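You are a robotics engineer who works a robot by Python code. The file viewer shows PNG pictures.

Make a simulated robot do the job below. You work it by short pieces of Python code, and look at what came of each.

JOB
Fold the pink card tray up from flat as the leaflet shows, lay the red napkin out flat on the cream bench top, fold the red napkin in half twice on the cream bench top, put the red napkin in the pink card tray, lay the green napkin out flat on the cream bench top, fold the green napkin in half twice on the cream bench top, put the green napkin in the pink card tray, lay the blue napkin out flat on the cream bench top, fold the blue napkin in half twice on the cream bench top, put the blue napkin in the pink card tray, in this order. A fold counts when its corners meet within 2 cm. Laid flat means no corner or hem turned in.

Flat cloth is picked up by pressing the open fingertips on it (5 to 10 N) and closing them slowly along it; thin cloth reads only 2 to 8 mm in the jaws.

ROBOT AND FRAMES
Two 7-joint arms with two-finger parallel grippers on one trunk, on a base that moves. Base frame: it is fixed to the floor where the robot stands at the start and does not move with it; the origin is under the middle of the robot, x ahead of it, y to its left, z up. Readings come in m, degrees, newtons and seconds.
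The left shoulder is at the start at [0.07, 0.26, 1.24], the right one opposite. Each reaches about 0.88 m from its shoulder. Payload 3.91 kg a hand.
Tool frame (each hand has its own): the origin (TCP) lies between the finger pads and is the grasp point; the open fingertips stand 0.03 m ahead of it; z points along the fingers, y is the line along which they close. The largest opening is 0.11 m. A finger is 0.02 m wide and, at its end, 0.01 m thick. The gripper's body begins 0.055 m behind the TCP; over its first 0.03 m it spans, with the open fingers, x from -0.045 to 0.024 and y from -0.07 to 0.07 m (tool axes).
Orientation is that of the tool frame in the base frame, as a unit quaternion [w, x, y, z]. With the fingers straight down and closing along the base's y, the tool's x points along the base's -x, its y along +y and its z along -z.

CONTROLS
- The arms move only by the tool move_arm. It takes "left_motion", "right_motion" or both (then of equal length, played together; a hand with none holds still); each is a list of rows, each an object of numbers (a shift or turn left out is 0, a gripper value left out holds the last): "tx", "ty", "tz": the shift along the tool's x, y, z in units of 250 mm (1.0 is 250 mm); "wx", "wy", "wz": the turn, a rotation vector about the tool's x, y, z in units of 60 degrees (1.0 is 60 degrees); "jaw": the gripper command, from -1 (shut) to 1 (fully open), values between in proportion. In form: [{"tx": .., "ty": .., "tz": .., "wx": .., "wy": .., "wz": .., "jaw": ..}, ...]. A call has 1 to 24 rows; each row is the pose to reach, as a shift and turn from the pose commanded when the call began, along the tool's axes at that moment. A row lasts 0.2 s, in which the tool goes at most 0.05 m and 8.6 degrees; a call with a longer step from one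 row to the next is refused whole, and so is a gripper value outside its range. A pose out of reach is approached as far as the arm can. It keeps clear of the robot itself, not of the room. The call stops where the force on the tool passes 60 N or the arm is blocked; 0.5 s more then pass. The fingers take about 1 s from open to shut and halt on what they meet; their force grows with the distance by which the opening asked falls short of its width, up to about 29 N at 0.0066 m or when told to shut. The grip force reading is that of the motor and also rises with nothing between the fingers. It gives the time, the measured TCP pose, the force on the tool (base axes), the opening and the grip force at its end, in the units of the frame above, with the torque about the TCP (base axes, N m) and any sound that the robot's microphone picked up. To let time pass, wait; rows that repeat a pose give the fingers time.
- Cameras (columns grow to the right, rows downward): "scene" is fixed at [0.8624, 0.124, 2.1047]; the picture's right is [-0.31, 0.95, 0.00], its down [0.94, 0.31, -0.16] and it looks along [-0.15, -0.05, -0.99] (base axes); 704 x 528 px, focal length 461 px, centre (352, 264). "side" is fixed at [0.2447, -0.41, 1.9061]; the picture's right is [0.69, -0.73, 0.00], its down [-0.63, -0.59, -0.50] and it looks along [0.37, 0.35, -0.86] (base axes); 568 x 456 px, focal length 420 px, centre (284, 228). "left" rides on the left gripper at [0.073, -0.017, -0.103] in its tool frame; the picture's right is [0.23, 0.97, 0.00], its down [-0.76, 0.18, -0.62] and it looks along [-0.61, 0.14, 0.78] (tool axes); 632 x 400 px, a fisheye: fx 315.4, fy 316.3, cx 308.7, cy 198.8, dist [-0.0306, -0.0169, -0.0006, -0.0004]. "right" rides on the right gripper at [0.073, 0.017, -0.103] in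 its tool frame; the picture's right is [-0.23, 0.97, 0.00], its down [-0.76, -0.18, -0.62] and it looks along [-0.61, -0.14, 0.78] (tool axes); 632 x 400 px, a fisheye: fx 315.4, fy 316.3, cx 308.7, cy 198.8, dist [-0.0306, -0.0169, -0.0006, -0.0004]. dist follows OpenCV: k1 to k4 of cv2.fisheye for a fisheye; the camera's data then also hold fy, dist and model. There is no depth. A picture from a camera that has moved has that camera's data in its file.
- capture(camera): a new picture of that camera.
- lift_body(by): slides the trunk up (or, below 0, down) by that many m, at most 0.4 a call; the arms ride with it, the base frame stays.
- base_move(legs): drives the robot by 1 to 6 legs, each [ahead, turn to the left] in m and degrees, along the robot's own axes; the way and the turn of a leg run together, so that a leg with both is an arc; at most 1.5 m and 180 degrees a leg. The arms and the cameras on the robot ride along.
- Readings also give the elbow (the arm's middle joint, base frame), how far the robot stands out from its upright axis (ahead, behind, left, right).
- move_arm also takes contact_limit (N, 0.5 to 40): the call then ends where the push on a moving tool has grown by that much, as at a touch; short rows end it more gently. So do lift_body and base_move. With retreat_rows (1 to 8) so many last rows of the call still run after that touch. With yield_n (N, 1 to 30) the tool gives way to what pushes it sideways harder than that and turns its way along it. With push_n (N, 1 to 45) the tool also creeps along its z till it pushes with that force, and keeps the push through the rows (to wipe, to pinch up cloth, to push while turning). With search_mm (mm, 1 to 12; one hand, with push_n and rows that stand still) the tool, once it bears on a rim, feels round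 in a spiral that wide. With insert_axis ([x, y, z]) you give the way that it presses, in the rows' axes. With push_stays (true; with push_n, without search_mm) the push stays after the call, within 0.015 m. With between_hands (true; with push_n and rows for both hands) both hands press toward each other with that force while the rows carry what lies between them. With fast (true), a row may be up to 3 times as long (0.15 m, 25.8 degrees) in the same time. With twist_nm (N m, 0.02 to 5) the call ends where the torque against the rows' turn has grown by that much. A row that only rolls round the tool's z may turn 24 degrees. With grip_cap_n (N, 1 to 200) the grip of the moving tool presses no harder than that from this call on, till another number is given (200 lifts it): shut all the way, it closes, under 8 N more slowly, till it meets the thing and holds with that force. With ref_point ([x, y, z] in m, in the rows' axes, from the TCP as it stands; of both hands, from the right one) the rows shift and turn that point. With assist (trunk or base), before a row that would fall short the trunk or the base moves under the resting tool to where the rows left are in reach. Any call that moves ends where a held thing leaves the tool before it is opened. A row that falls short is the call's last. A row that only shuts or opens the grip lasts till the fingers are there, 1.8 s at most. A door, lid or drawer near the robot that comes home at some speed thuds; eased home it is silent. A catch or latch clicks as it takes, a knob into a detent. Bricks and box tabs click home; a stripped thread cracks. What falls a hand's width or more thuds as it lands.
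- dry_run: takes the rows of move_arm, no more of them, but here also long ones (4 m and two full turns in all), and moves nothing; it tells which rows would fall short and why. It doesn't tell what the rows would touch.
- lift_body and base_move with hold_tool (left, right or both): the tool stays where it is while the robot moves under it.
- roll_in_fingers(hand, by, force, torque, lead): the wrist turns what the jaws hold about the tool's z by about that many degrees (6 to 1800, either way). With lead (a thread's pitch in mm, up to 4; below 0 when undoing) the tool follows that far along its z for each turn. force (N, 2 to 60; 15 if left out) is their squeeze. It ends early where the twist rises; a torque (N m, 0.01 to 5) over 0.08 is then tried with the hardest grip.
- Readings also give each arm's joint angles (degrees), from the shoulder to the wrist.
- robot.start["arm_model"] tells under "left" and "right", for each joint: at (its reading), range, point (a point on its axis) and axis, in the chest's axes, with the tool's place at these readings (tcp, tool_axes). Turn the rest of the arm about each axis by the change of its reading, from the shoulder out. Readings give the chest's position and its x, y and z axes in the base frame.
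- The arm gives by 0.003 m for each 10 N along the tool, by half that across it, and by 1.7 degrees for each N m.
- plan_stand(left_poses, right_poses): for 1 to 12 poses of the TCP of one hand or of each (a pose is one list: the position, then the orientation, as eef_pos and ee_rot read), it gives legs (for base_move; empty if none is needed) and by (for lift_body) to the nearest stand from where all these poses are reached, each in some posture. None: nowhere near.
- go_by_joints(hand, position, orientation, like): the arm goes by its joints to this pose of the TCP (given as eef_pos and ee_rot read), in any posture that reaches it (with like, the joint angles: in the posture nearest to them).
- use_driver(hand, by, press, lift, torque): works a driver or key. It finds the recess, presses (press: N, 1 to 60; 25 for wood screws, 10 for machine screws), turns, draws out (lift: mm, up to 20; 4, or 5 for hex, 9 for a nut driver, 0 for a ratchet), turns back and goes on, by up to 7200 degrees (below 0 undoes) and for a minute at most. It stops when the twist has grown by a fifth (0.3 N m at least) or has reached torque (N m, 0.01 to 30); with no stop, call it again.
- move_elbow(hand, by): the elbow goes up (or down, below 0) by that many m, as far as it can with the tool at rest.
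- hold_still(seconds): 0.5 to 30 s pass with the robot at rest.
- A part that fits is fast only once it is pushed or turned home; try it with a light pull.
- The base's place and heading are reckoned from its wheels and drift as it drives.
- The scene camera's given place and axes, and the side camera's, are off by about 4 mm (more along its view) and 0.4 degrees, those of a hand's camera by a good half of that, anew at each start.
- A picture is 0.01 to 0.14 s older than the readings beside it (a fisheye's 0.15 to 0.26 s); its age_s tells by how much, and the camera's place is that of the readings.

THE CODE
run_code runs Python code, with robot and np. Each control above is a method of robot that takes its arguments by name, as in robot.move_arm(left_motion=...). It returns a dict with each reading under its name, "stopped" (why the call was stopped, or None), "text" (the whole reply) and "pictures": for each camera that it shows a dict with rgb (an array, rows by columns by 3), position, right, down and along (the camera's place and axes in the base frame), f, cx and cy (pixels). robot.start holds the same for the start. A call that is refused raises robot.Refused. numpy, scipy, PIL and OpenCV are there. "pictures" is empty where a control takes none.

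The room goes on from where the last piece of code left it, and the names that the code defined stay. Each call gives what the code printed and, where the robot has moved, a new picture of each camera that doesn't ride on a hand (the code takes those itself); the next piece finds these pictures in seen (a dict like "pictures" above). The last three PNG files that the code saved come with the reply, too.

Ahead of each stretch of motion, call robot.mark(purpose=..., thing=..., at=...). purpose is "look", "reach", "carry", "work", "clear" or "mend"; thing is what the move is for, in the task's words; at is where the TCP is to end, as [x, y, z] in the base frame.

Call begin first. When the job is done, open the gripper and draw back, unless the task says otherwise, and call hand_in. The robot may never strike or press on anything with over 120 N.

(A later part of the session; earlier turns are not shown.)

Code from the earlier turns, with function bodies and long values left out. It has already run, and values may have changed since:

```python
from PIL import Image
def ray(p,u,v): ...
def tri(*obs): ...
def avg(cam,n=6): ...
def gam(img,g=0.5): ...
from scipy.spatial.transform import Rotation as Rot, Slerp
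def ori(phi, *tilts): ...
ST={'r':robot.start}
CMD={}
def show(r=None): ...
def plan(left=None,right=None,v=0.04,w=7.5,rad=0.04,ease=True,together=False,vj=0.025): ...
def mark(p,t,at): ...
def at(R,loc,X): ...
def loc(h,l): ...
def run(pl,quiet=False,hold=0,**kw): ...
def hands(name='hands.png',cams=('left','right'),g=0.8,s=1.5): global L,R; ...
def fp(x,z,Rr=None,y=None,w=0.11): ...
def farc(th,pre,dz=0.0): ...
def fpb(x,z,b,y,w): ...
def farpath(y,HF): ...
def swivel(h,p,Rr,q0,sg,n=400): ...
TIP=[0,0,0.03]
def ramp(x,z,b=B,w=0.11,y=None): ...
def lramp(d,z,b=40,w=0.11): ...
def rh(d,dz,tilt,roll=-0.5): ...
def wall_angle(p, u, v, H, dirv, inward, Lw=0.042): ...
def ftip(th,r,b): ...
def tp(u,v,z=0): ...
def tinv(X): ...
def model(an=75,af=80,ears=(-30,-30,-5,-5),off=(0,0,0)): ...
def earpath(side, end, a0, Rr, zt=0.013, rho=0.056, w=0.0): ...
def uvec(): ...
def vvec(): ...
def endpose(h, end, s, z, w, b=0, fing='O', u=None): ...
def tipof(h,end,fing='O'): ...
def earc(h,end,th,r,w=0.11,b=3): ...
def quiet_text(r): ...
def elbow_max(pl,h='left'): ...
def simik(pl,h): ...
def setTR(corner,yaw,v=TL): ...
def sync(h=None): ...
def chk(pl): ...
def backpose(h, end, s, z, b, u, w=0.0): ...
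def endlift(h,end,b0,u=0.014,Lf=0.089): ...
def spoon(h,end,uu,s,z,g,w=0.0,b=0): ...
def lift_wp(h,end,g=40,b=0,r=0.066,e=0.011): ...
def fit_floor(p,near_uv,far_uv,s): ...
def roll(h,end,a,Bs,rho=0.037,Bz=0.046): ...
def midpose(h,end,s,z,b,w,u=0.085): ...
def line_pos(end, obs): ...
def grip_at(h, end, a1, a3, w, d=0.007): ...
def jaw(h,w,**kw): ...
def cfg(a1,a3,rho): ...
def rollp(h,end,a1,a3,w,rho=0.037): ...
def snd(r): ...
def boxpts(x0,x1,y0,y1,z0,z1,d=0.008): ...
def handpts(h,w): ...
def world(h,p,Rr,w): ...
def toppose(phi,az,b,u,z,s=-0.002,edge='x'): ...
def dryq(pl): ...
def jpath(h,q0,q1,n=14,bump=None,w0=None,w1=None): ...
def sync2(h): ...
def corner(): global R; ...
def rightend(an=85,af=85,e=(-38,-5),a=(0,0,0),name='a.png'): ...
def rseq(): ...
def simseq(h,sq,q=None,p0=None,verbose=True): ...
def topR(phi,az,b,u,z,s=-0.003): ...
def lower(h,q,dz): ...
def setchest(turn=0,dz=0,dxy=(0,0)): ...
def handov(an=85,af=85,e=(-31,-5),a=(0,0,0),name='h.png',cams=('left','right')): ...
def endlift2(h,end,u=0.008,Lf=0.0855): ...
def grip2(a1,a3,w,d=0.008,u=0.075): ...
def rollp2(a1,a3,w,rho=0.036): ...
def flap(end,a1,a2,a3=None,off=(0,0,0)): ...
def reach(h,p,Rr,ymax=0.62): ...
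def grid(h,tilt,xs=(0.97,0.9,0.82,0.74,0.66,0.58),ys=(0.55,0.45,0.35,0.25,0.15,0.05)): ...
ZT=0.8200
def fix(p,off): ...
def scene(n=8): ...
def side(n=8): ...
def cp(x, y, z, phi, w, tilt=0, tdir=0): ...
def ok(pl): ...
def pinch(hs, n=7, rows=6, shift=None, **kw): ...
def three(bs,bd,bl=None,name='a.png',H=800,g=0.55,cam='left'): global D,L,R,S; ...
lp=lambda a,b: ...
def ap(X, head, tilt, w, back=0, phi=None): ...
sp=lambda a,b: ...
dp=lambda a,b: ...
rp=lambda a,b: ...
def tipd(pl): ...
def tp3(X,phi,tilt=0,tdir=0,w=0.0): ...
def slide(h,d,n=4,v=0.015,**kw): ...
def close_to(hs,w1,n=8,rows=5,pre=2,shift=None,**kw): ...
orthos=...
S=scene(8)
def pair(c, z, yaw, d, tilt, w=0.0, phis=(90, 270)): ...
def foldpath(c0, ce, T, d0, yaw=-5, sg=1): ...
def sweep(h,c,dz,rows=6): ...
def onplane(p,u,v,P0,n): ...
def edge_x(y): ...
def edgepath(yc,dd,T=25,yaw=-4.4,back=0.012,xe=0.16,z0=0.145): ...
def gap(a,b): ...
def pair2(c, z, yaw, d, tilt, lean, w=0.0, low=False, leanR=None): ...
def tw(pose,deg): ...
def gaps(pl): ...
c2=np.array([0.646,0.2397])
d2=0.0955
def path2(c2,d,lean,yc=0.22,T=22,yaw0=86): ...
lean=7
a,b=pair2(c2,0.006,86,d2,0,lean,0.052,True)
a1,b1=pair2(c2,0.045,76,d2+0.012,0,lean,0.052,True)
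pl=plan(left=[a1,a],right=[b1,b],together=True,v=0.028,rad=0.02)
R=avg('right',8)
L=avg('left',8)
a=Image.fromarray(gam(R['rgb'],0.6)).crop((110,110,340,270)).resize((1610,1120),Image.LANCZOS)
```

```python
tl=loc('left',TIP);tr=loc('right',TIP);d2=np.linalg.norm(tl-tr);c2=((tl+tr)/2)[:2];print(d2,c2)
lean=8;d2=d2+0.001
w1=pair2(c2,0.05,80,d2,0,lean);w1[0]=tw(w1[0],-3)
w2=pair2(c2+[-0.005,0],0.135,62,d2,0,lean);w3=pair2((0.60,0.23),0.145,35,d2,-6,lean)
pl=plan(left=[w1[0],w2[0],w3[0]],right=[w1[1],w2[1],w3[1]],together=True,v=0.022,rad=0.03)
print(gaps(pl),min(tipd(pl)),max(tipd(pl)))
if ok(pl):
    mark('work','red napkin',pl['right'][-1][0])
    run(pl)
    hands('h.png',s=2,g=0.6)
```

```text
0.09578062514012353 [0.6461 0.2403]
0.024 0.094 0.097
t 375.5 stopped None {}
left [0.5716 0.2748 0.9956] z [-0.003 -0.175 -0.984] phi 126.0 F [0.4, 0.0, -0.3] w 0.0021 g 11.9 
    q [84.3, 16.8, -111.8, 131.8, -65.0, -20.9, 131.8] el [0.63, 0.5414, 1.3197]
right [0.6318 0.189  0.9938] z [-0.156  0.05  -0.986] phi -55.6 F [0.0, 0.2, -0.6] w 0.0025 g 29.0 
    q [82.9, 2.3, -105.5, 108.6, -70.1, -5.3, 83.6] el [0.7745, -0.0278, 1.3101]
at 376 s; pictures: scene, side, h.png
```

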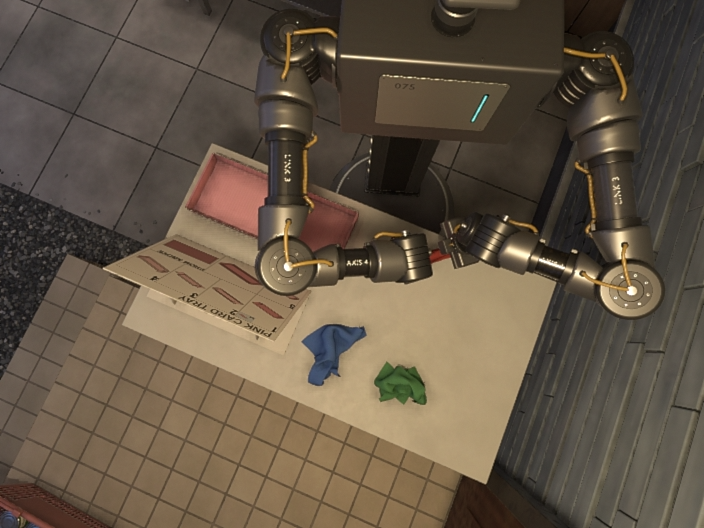

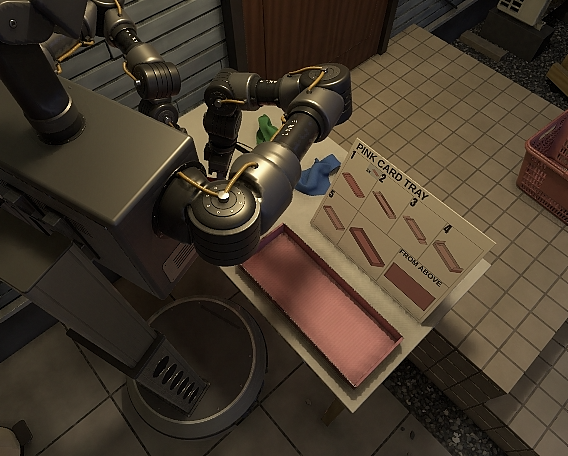

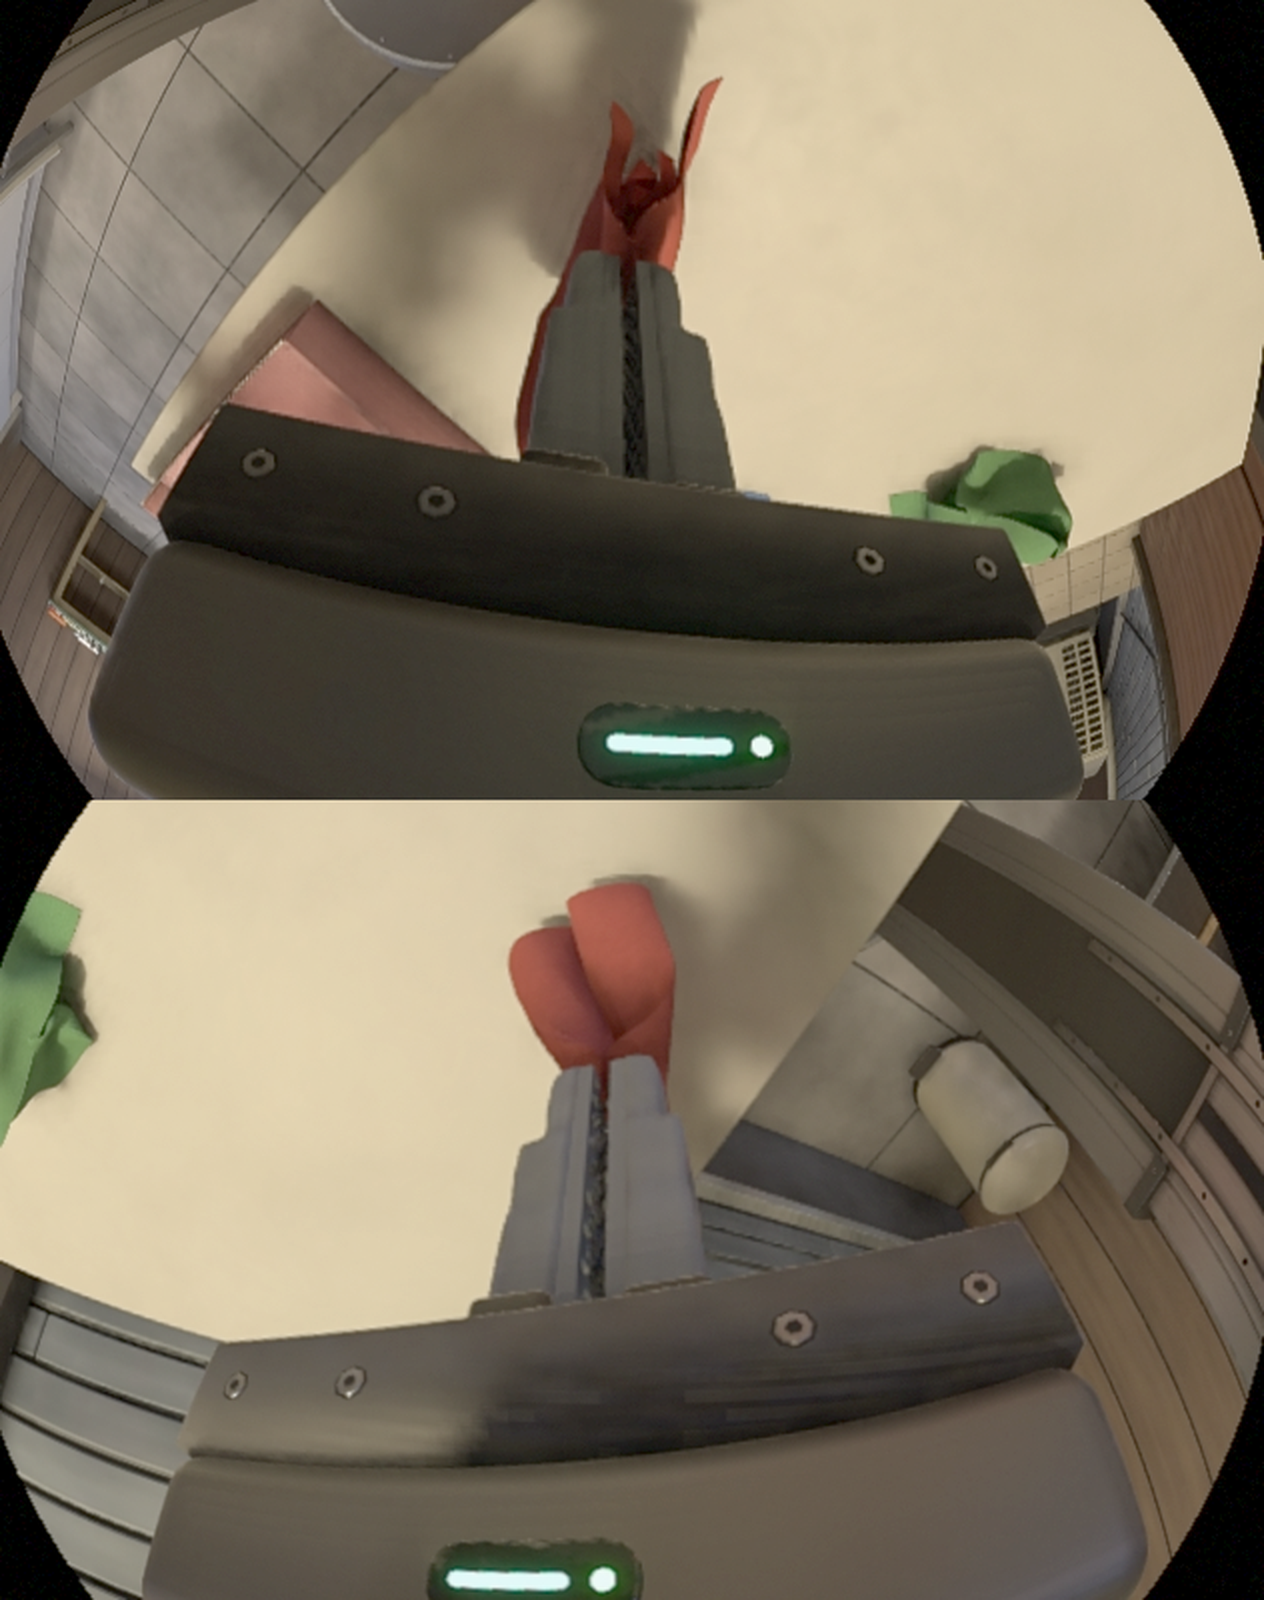

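```python
R=avg('right',8);L=avg('left',8)
a=Image.fromarray(gam(R['rgb'],0.5)).crop((240,25,360,160)).resize((960,1080),Image.LANCZOS)
b=Image.fromarray(gam(L['rgb'],0.5)).crop((255,25,375,160)).resize((960,1080),Image.LANCZOS)
im=Image.new('RGB',(1920,1080));im.paste(b,(0,0));im.paste(a,(960,0));im.save('a.png')
three((390,210,500,300),(160,110,270,220),None,'b.png',800)
```

```text
x0 0 x0 977
at 376 s; pictures: a.png, b.png
```

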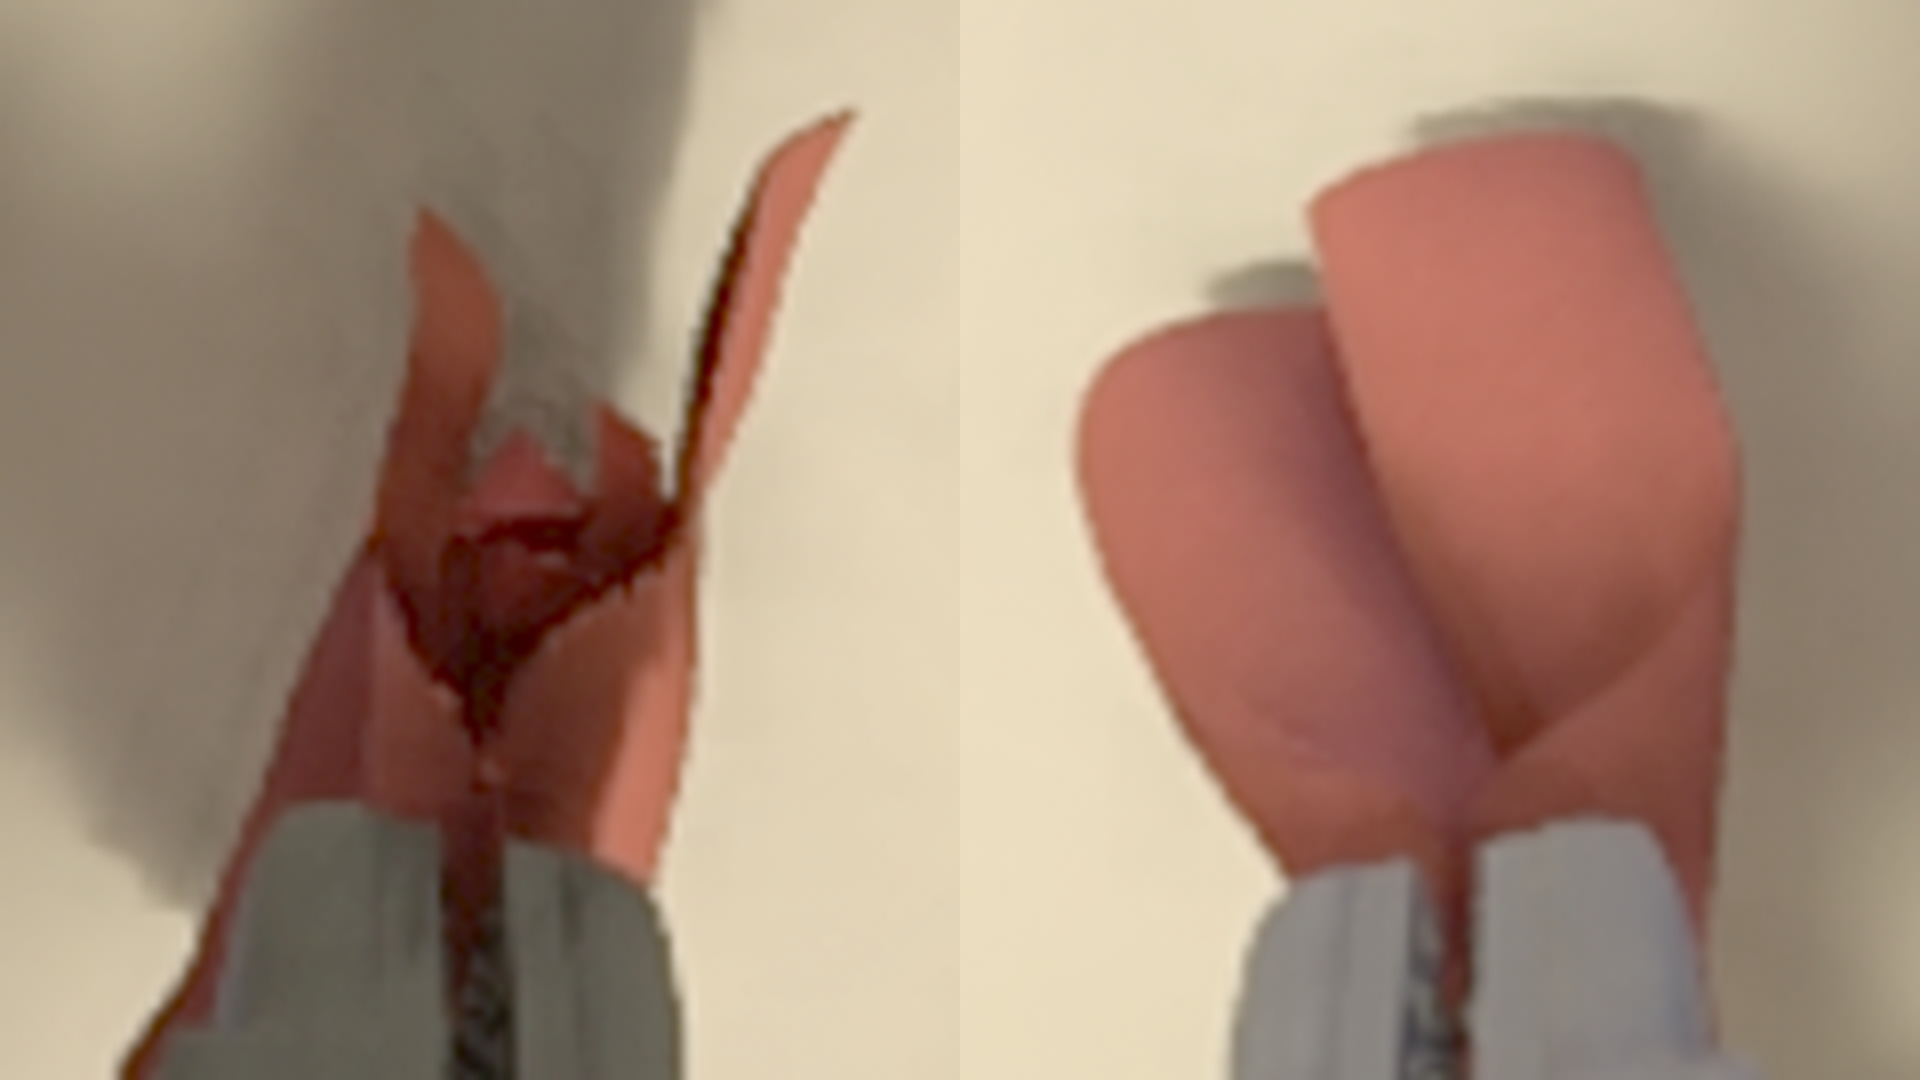

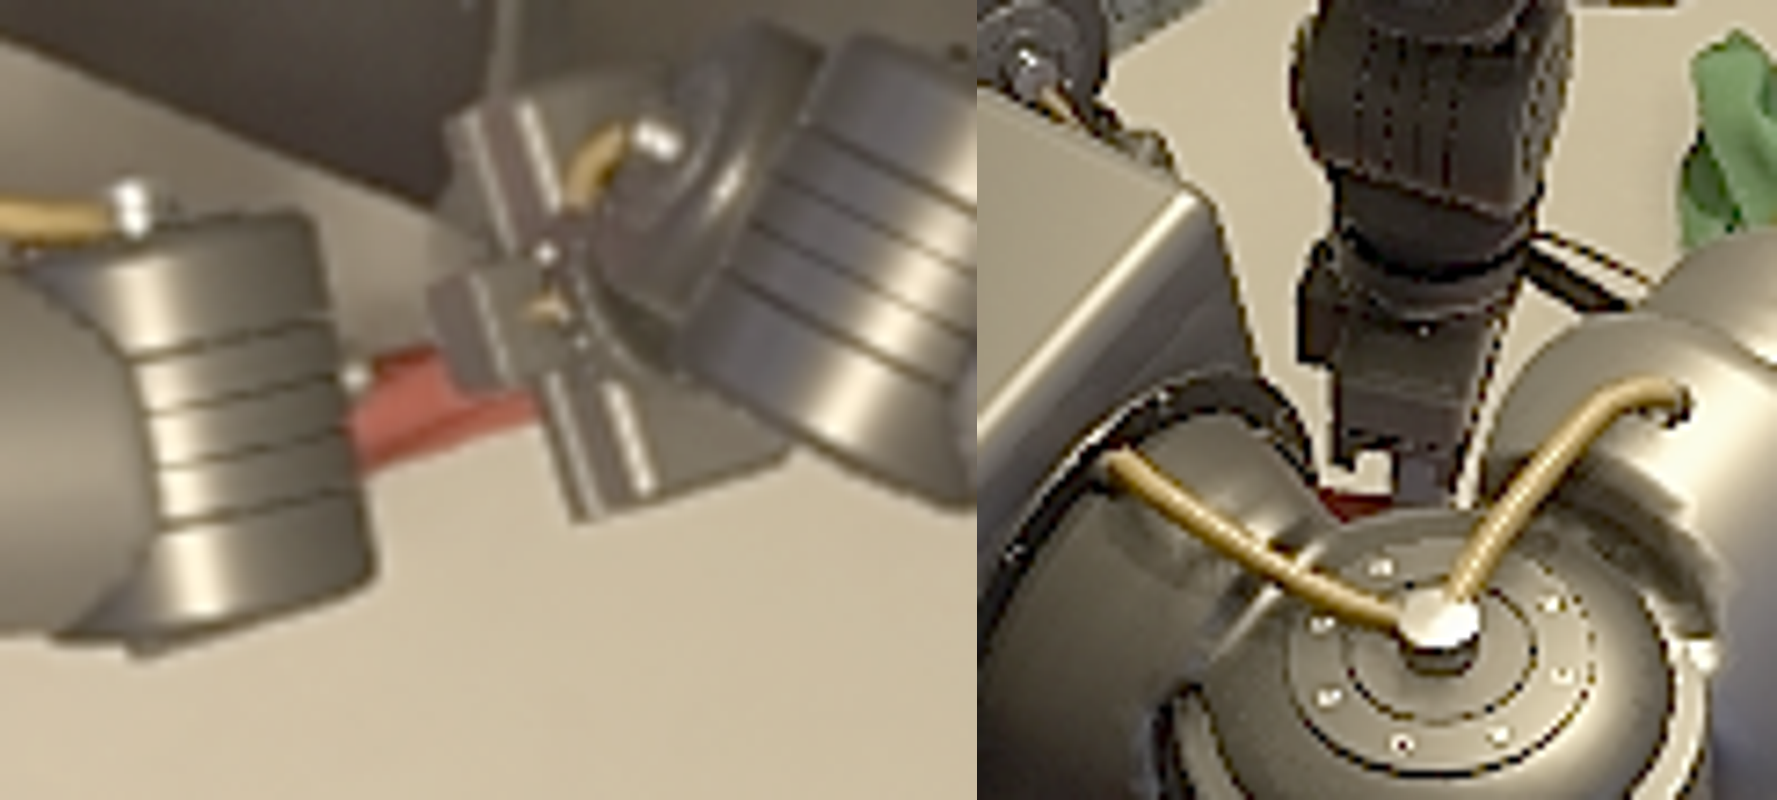

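```python
def pair3(c,z,yaw,d,tilt,lean,th,w=0.0,leanL=None,leanR=None,pitch=0):
    # crest rolled by th about heading yaw (right tip higher); pitch leans the sheet's plane: top toward yaw
    e=np.array([-np.sin(np.radians(yaw)),np.cos(np.radians(yaw)),0]);u=np.array([np.cos(np.radians(yaw)),np.sin(np.radians(yaw)),0]);out=[]
    up=np.cos(np.radians(pitch))*np.array([0,0,1])+np.sin(np.radians(pitch))*u
    v=np.cos(np.radians(th))*e-np.sin(np.radians(th))*up
    for sg,ph,ln in ((1,90,lean+th if leanL is None else leanL),(-1,270,lean-th if leanR is None else leanR)):
        Rr=ori(ph+yaw,(u,-sg*ln),(e,-tilt));X=np.array([c[0],c[1],ZT+z])+sg*v*d/2
        out.append((at(Rr,TIP,X),Rr,w))
    return out
for yaw_,c_ in ((10,(0.58,0.2)),(25,(0.6,0.21)),(-4,(0.56,0.19))):
  for th,lL,lR in ((30,38,-15),(45,48,-15),(45,53,-30)):
    a,b=pair3(c_,0.175,yaw_,d2,-8,8,th,leanL=lL,leanR=lR)
    pl=plan(left=[a],right=[b],together=True)
    print(yaw_,th,lL,lR,gaps(pl),dryq(pl)[:160],simik(pl,'left')[0].max())
```

```text
10 30 38 -15 0.03 every row is in reach 0.65
10 45 48 -15 0.031 every row is in reach 0.67
10 45 53 -30 0.026 right hand would fall short: row 9 (row 9: joint 2, 5 at its end (1 is at the shoulder); short by 0.004 m and 2.0 degrees; no clear posture reaches the last pos 0.67
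25 30 38 -15 0.031 every row is in reach 0.66
25 45 48 -15 0.031 every row is in reach 0.68
25 45 53 -30 0.028 right hand would fall short: row 7, 8 (row 7: joint 2, 5 at its end (1 is at the shoulder); short by 0.007 m and 4.0 degrees; no clear posture reaches the last  0.68
-4 30 38 -15 0.027 every row is in reach 0.63
-4 45 48 -15 0.029 every row is in reach 0.65
-4 45 53 -30 0.024 every row is in reach 0.66
at 376 s; pictures: scene, side
```

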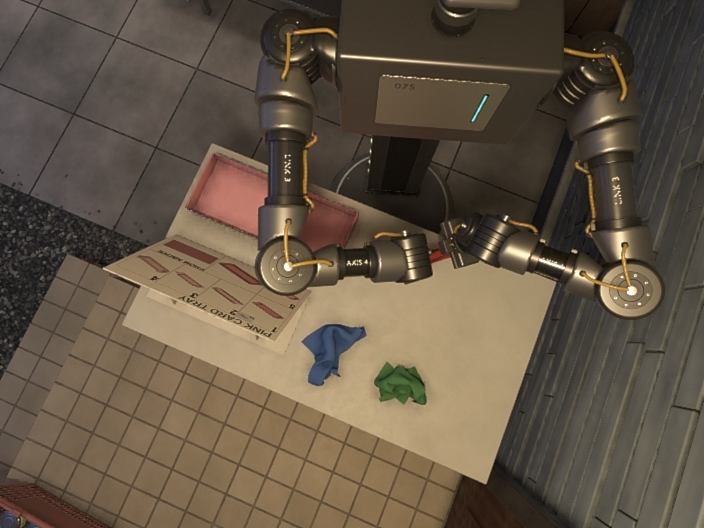

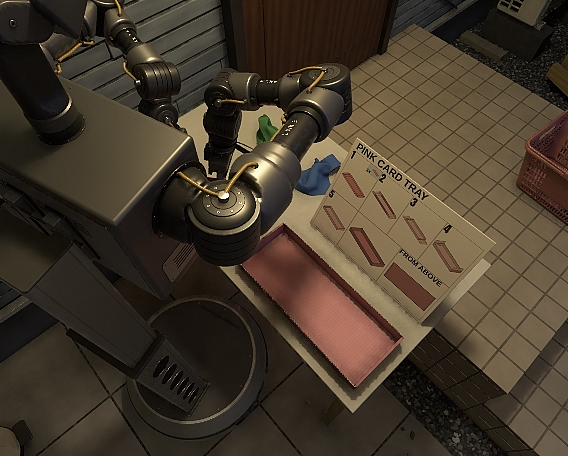

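```python
for yaw_,c_,T_ in ((-5,(0.58,0.14),-12),(-20,(0.58,0.16),-12),(-20,(0.62,0.15),-12),(-5,(0.62,0.13),-15),(-5,(0.56,0.16),-20)):
  for th,lL,lR in ((45,45,-12),(60,55,-15)):
    a,b=pair3(c_,0.175,yaw_,d2,T_,8,th,leanL=lL,leanR=lR)
    pl=plan(left=[a],right=[b],together=True)
    print(yaw_,c_,th,lL,lR,gaps(pl),dryq(pl)[:160],simik(pl,'left')[0].max())
```

```text
-5 (0.58, 0.14) 45 45 -12 0.029 every row is in reach 0.6
-5 (0.58, 0.14) 60 55 -15 0.028 every row is in reach 0.61
-20 (0.58, 0.16) 45 45 -12 0.025 every row is in reach 0.59
-20 (0.58, 0.16) 60 55 -15 0.025 every row is in reach 0.61
-20 (0.62, 0.15) 45 45 -12 0.025 every row is in reach 0.58
-20 (0.62, 0.15) 60 55 -15 0.025 every row is in reach 0.6
-5 (0.62, 0.13) 45 45 -12 0.029 every row is in reach 0.58
-5 (0.62, 0.13) 60 55 -15 0.028 every row is in reach 0.6
-5 (0.56, 0.16) 45 45 -12 0.029 every row is in reach 0.61
-5 (0.56, 0.16) 60 55 -15 0.028 every row is in reach 0.62
at 376 s; pictures: scene, side
```

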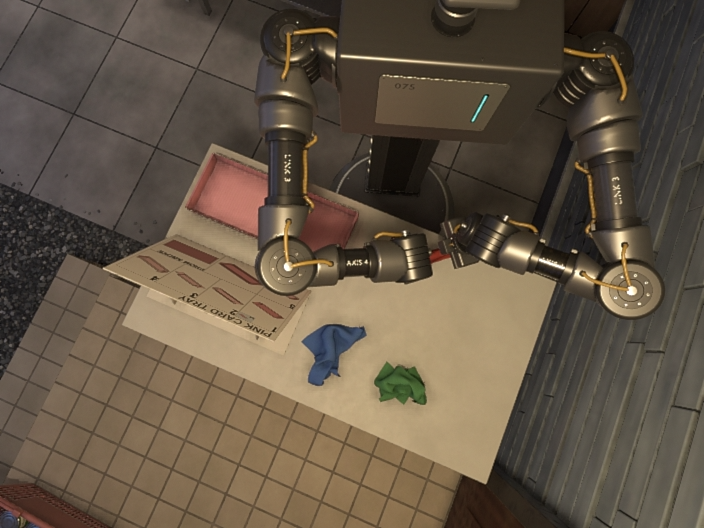

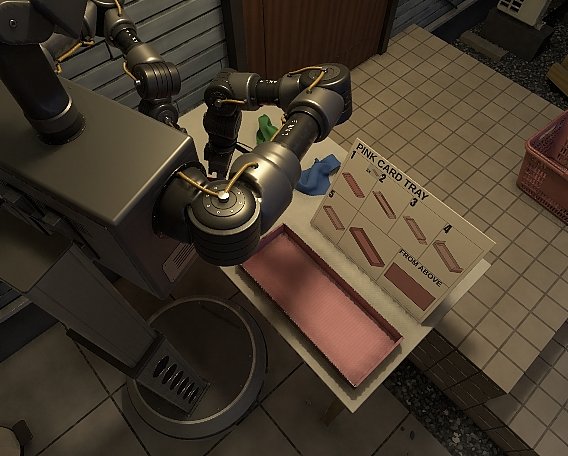

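```python
m=pair3((0.585,0.19),0.165,12,d2,-9,8,22,leanL=26,leanR=-2)
a,b=pair3((0.57,0.15),0.175,-5,d2,-12,8,48,leanL=47,leanR=-12)
pl=plan(left=[m[0],a],right=[m[1],b],together=True,v=0.025,w=6)
print(gaps(pl),min(tipd(pl)),max(tipd(pl)))
def zoom2(name='a.png',bl=(215,10,415,200),br=(200,10,400,200),g=0.55):
    global L,R
    R=avg('right',4);L=avg('left',4)
    a=Image.fromarray(gam(R['rgb'],g)).crop(br).resize((960,int(960*(br[3]-br[1])/(br[2]-br[0]))),Image.LANCZOS)
    b=Image.fromarray(gam(L['rgb'],g)).crop(bl).resize((960,int(960*(bl[3]-bl[1])/(bl[2]-bl[0]))),Image.LANCZOS)
    im=Image.new('RGB',(1920,max(a.height,b.height)));im.paste(b,(0,0));im.paste(a,(960,0));im.save(name)
if ok(pl):
    mark('mend','red napkin',pl['right'][-1][0])
    run(pl)
    hands('h.png',s=1.5,g=0.6);zoom2()
    three((360,200,480,300),(160,110,270,220),None,'b.png',800)
```

```text
0.031 0.093 0.097
t 378.6 stopped None {}
left [0.5792 0.2035 0.9804] z [-0.206 -0.716 -0.667] phi 97.4 F [-0.7, -1.3, 2.3] w 0.0021 g 12.8 
    q [66.7, 29.7, -103.9, 115.2, -37.6, 3.0, 61.5] el [0.5591, 0.6063, 1.2287]
right [0.572  0.1249 1.0584] z [-0.211 -0.197 -0.957] phi -92.7 F [0.8, 1.0, -2.0] w 0.0025 g 28.9 
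    q [94.7, -2.4, -108.5, 123.7, -70.2, 10.4, 141.8] el [0.7702, 0.0, 1.3931]
x0 0 x0 960
at 379 s; pictures: scene, side, h.png, a.png, b.png
```

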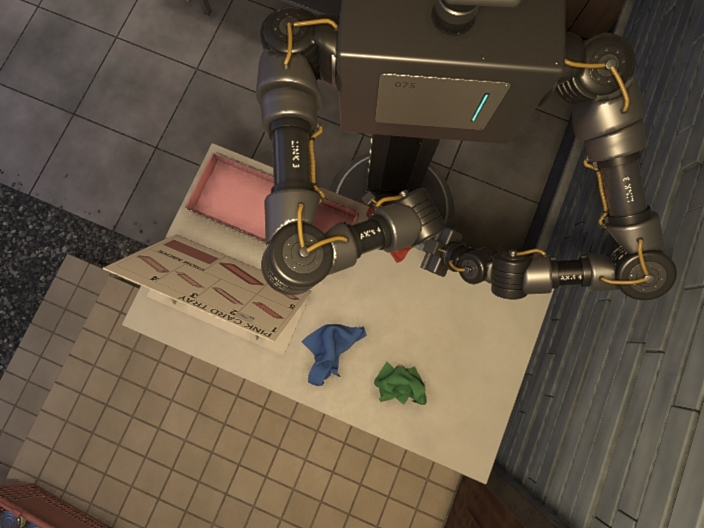

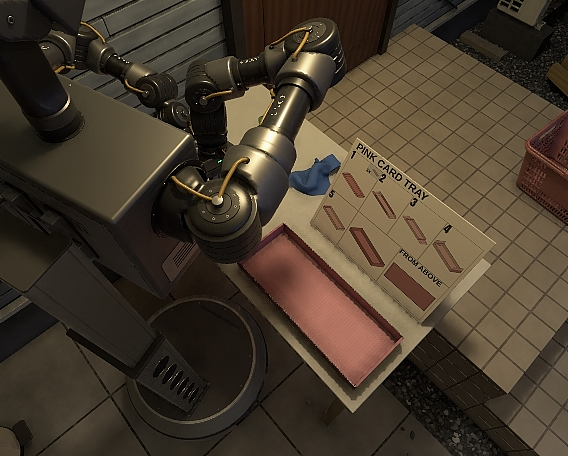

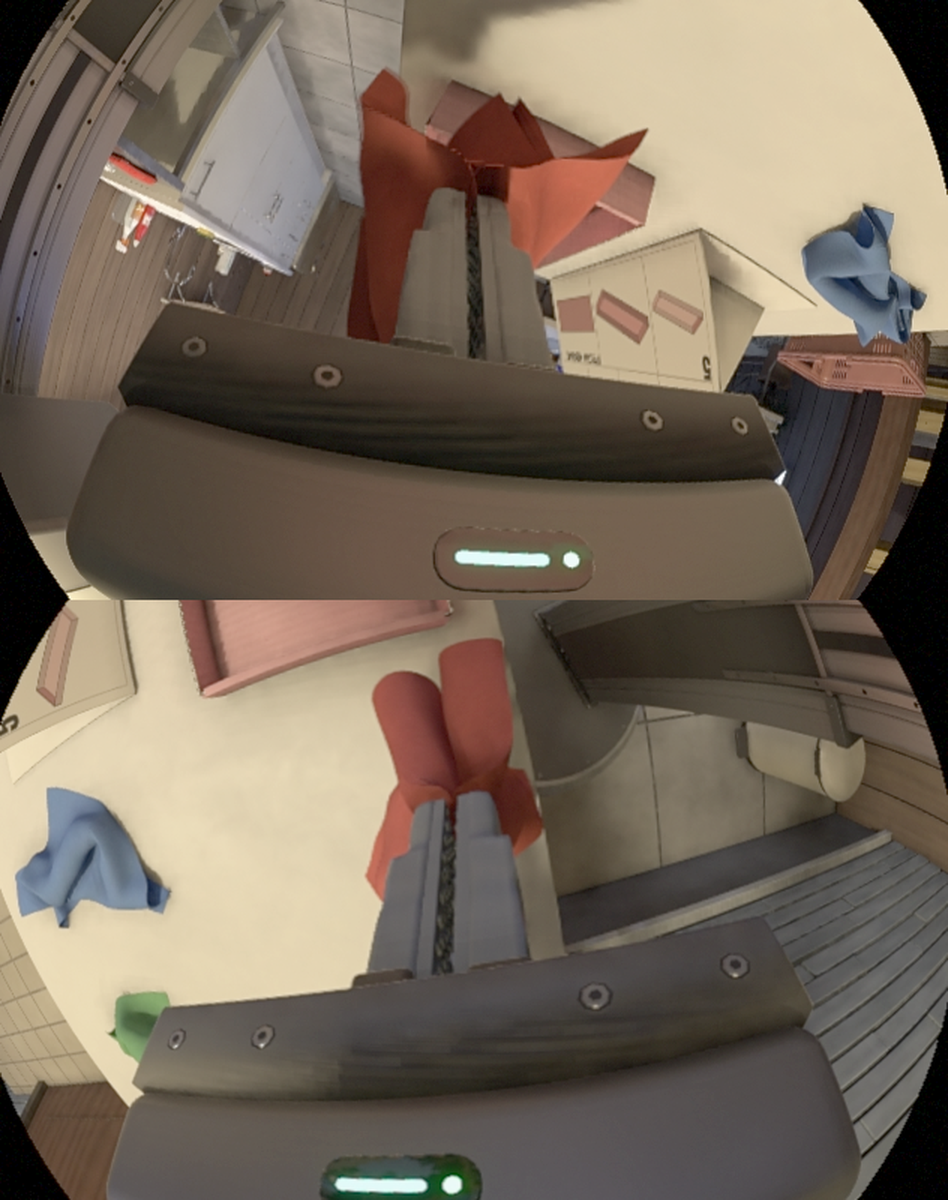

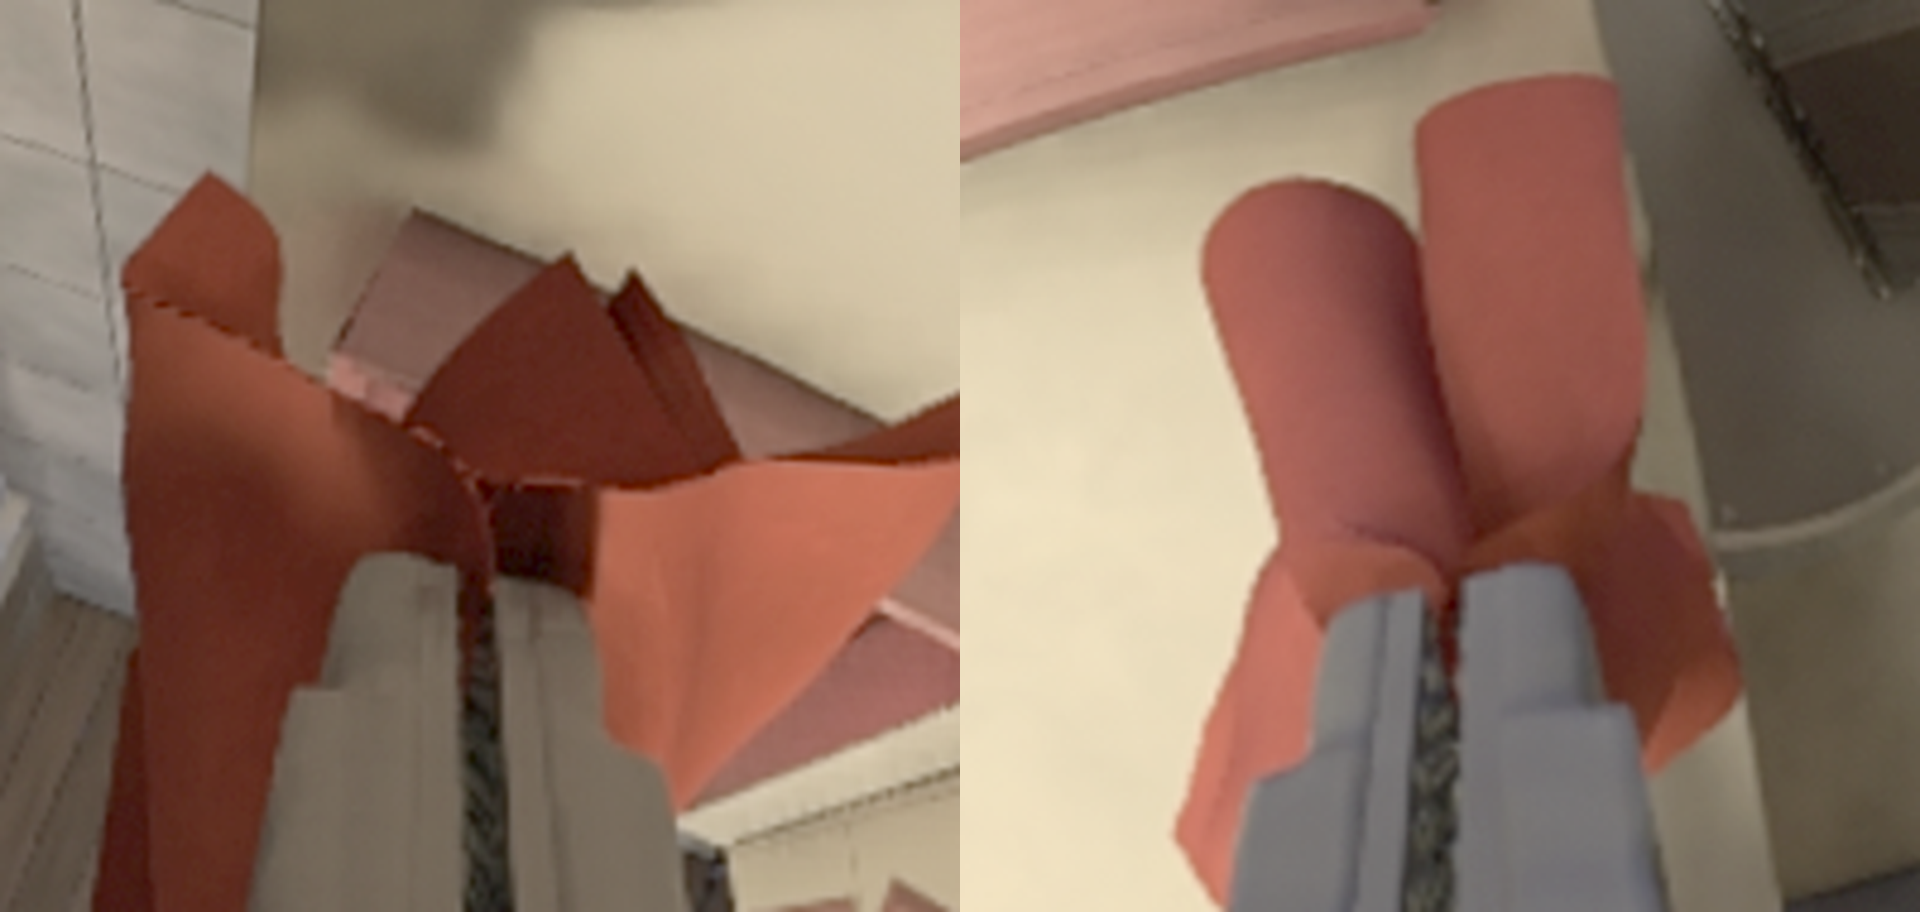

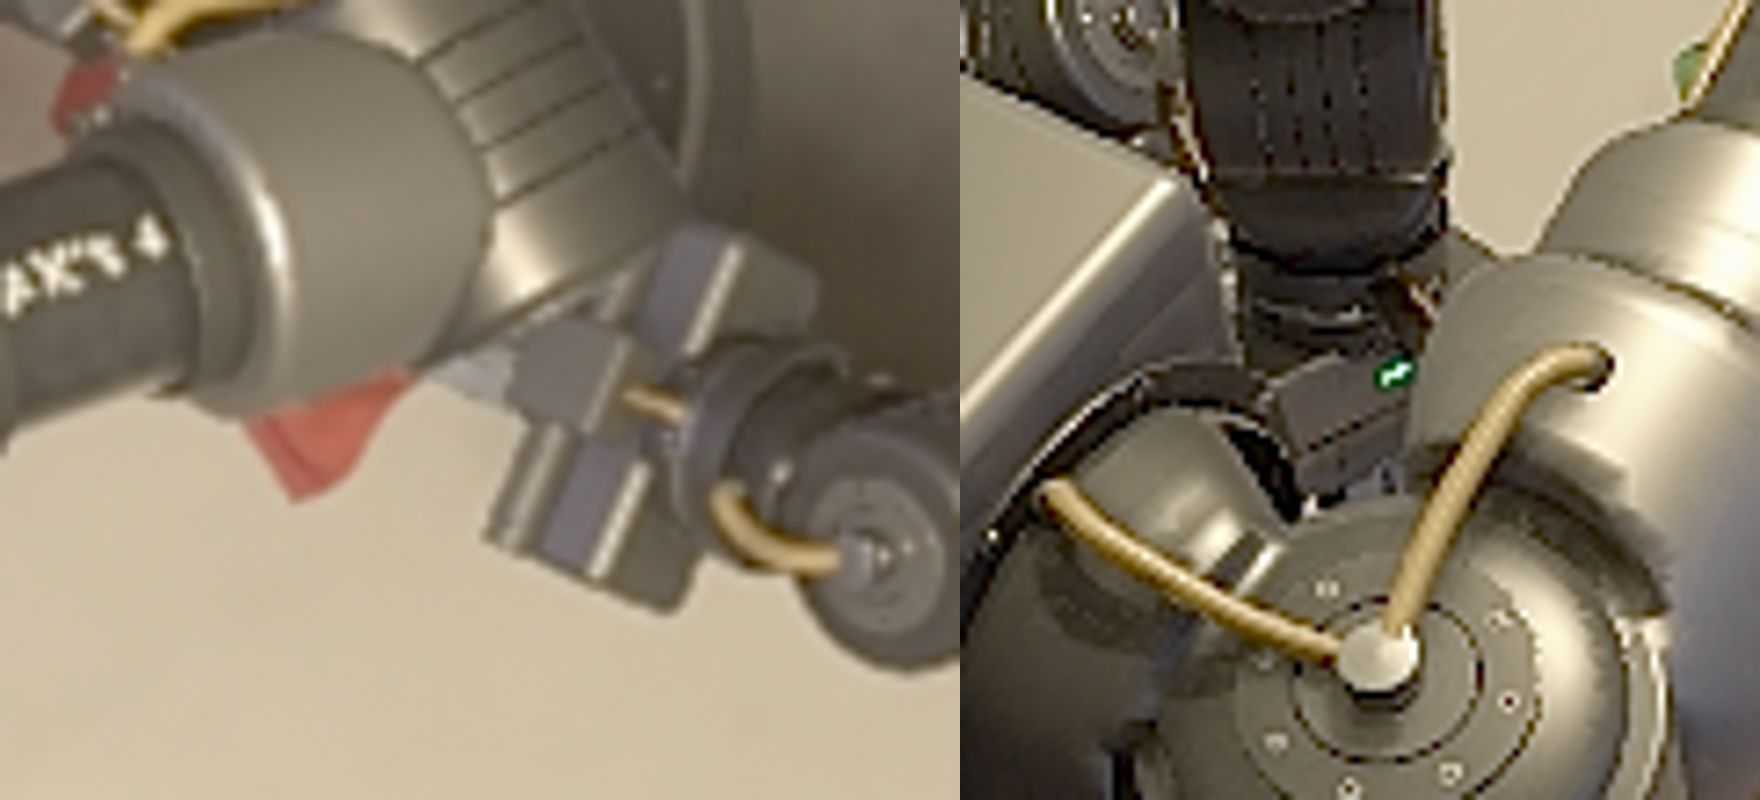

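```python
tl=loc('left',TIP);tr=loc('right',TIP);print(tl,tr,np.linalg.norm(tl-tr))
def onsphere(p,u,v,C,r):
    o,d=ray(p,u,v);d=d/np.linalg.norm(d);b=d@(C-o);q=b*b-((C-o)@(C-o)-r*r)
    return [o+d*(b+s*np.sqrt(max(q,0))) for s in (-1,1)],q
cr=(tl-tr)/np.linalg.norm(tl-tr)
def desc(X):
    v=X-tr;return np.round(X-[0,0,ZT],3),'r %.3f'%np.linalg.norm(v),'dl %.3f'%np.linalg.norm(X-tl),'ang to crest %.0f'%np.degrees(np.arccos(v@cr/np.linalg.norm(v)))
print('far outer',*desc(tri((L,431,86),(S,397.5,262.1))[0]),tri((L,431,86),(S,397.5,262.1))[1])
for nm,(u_,v_) in dict(outN=(258.5,46),outF=(431,86),in1=(333.5,63),in2=(346.5,66)).items():
    Xs,q=onsphere(L,u_,v_,tr,0.158)
    for X in Xs: print(nm,*desc(X))
for nm,(u_,v_) in dict(tubeF=(272,47),tubeN=(322,26)).items():
    Xs,q=onsphere(R,u_,v_,tr,0.11)
    print(nm,*desc(Xs[1]))
```

```text
[0.573  0.182  0.9604] [0.5657 0.119  1.0297] 0.09397461881444467
far outer [0.625 0.174 0.072] r 0.159 dl 0.086 ang to crest 26 [0.0007, 0.0007]
outN [0.552 0.261 0.141] r 0.158 dl 0.082 ang to crest 24
outN [0.506 0.126 0.064] r 0.158 dl 0.116 ang to crest 47
outF [0.601 0.246 0.123] r 0.158 dl 0.072 ang to crest 16
outF [0.623 0.177 0.074] r 0.158 dl 0.083 ang to crest 25
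in1 [0.571 0.26  0.138] r 0.158 dl 0.078 ang to crest 21
in1 [0.562 0.118 0.052] r 0.158 dl 0.110 ang to crest 43
in2 [0.575 0.259 0.137] r 0.158 dl 0.077 ang to crest 20
in2 [0.572 0.121 0.052] r 0.158 dl 0.107 ang to crest 41
tubeF [0.562 0.063 0.115] r 0.110 dl 0.122 ang to crest 73
tubeN [0.524 0.059 0.127] r 0.110 dl 0.133 ang to crest 81
at 379 s; pictures: none, as the robot has not moved
```

```python
p,Rr,w=CMD['left'];zt=Rr.apply([0,0,1])
pl=plan(left=[(p,Rr,0.02),(p-0.03*zt+[0,0,-0.012],Rr,0.05)],v=0.02,vj=0.015,rad=0.005)
print(simik(pl,'left')[0].max(),dryq(pl))
if ok(pl):
    mark('mend','red napkin',pl['left'][-1][0])
    run(pl)
    hands('h.png',s=1.5,g=0.6);zoom2(bl=(205,10,455,240))
```

```text
0.62 every row is in reach
t 381.9 stopped None {}
left [0.5835 0.2241 0.988 ] z [-0.202 -0.716 -0.668] phi 97.5 F [0.4, 0.7, -0.2] w 0.0504 g 0.1 
    q [68.0, 32.7, -103.5, 115.5, -38.5, 5.8, 60.6] el [0.5531, 0.6217, 1.2393]
right [0.5727 0.1246 1.058 ] z [-0.214 -0.194 -0.957] phi -92.7 F [0.2, 0.2, 0.9] w 0.0027 g 29.0 
    q [94.8, -2.3, -108.5, 123.8, -70.1, 10.4, 141.8] el [0.7702, 0.0, 1.3931]
at 382 s; pictures: scene, side, h.png, a.png
```

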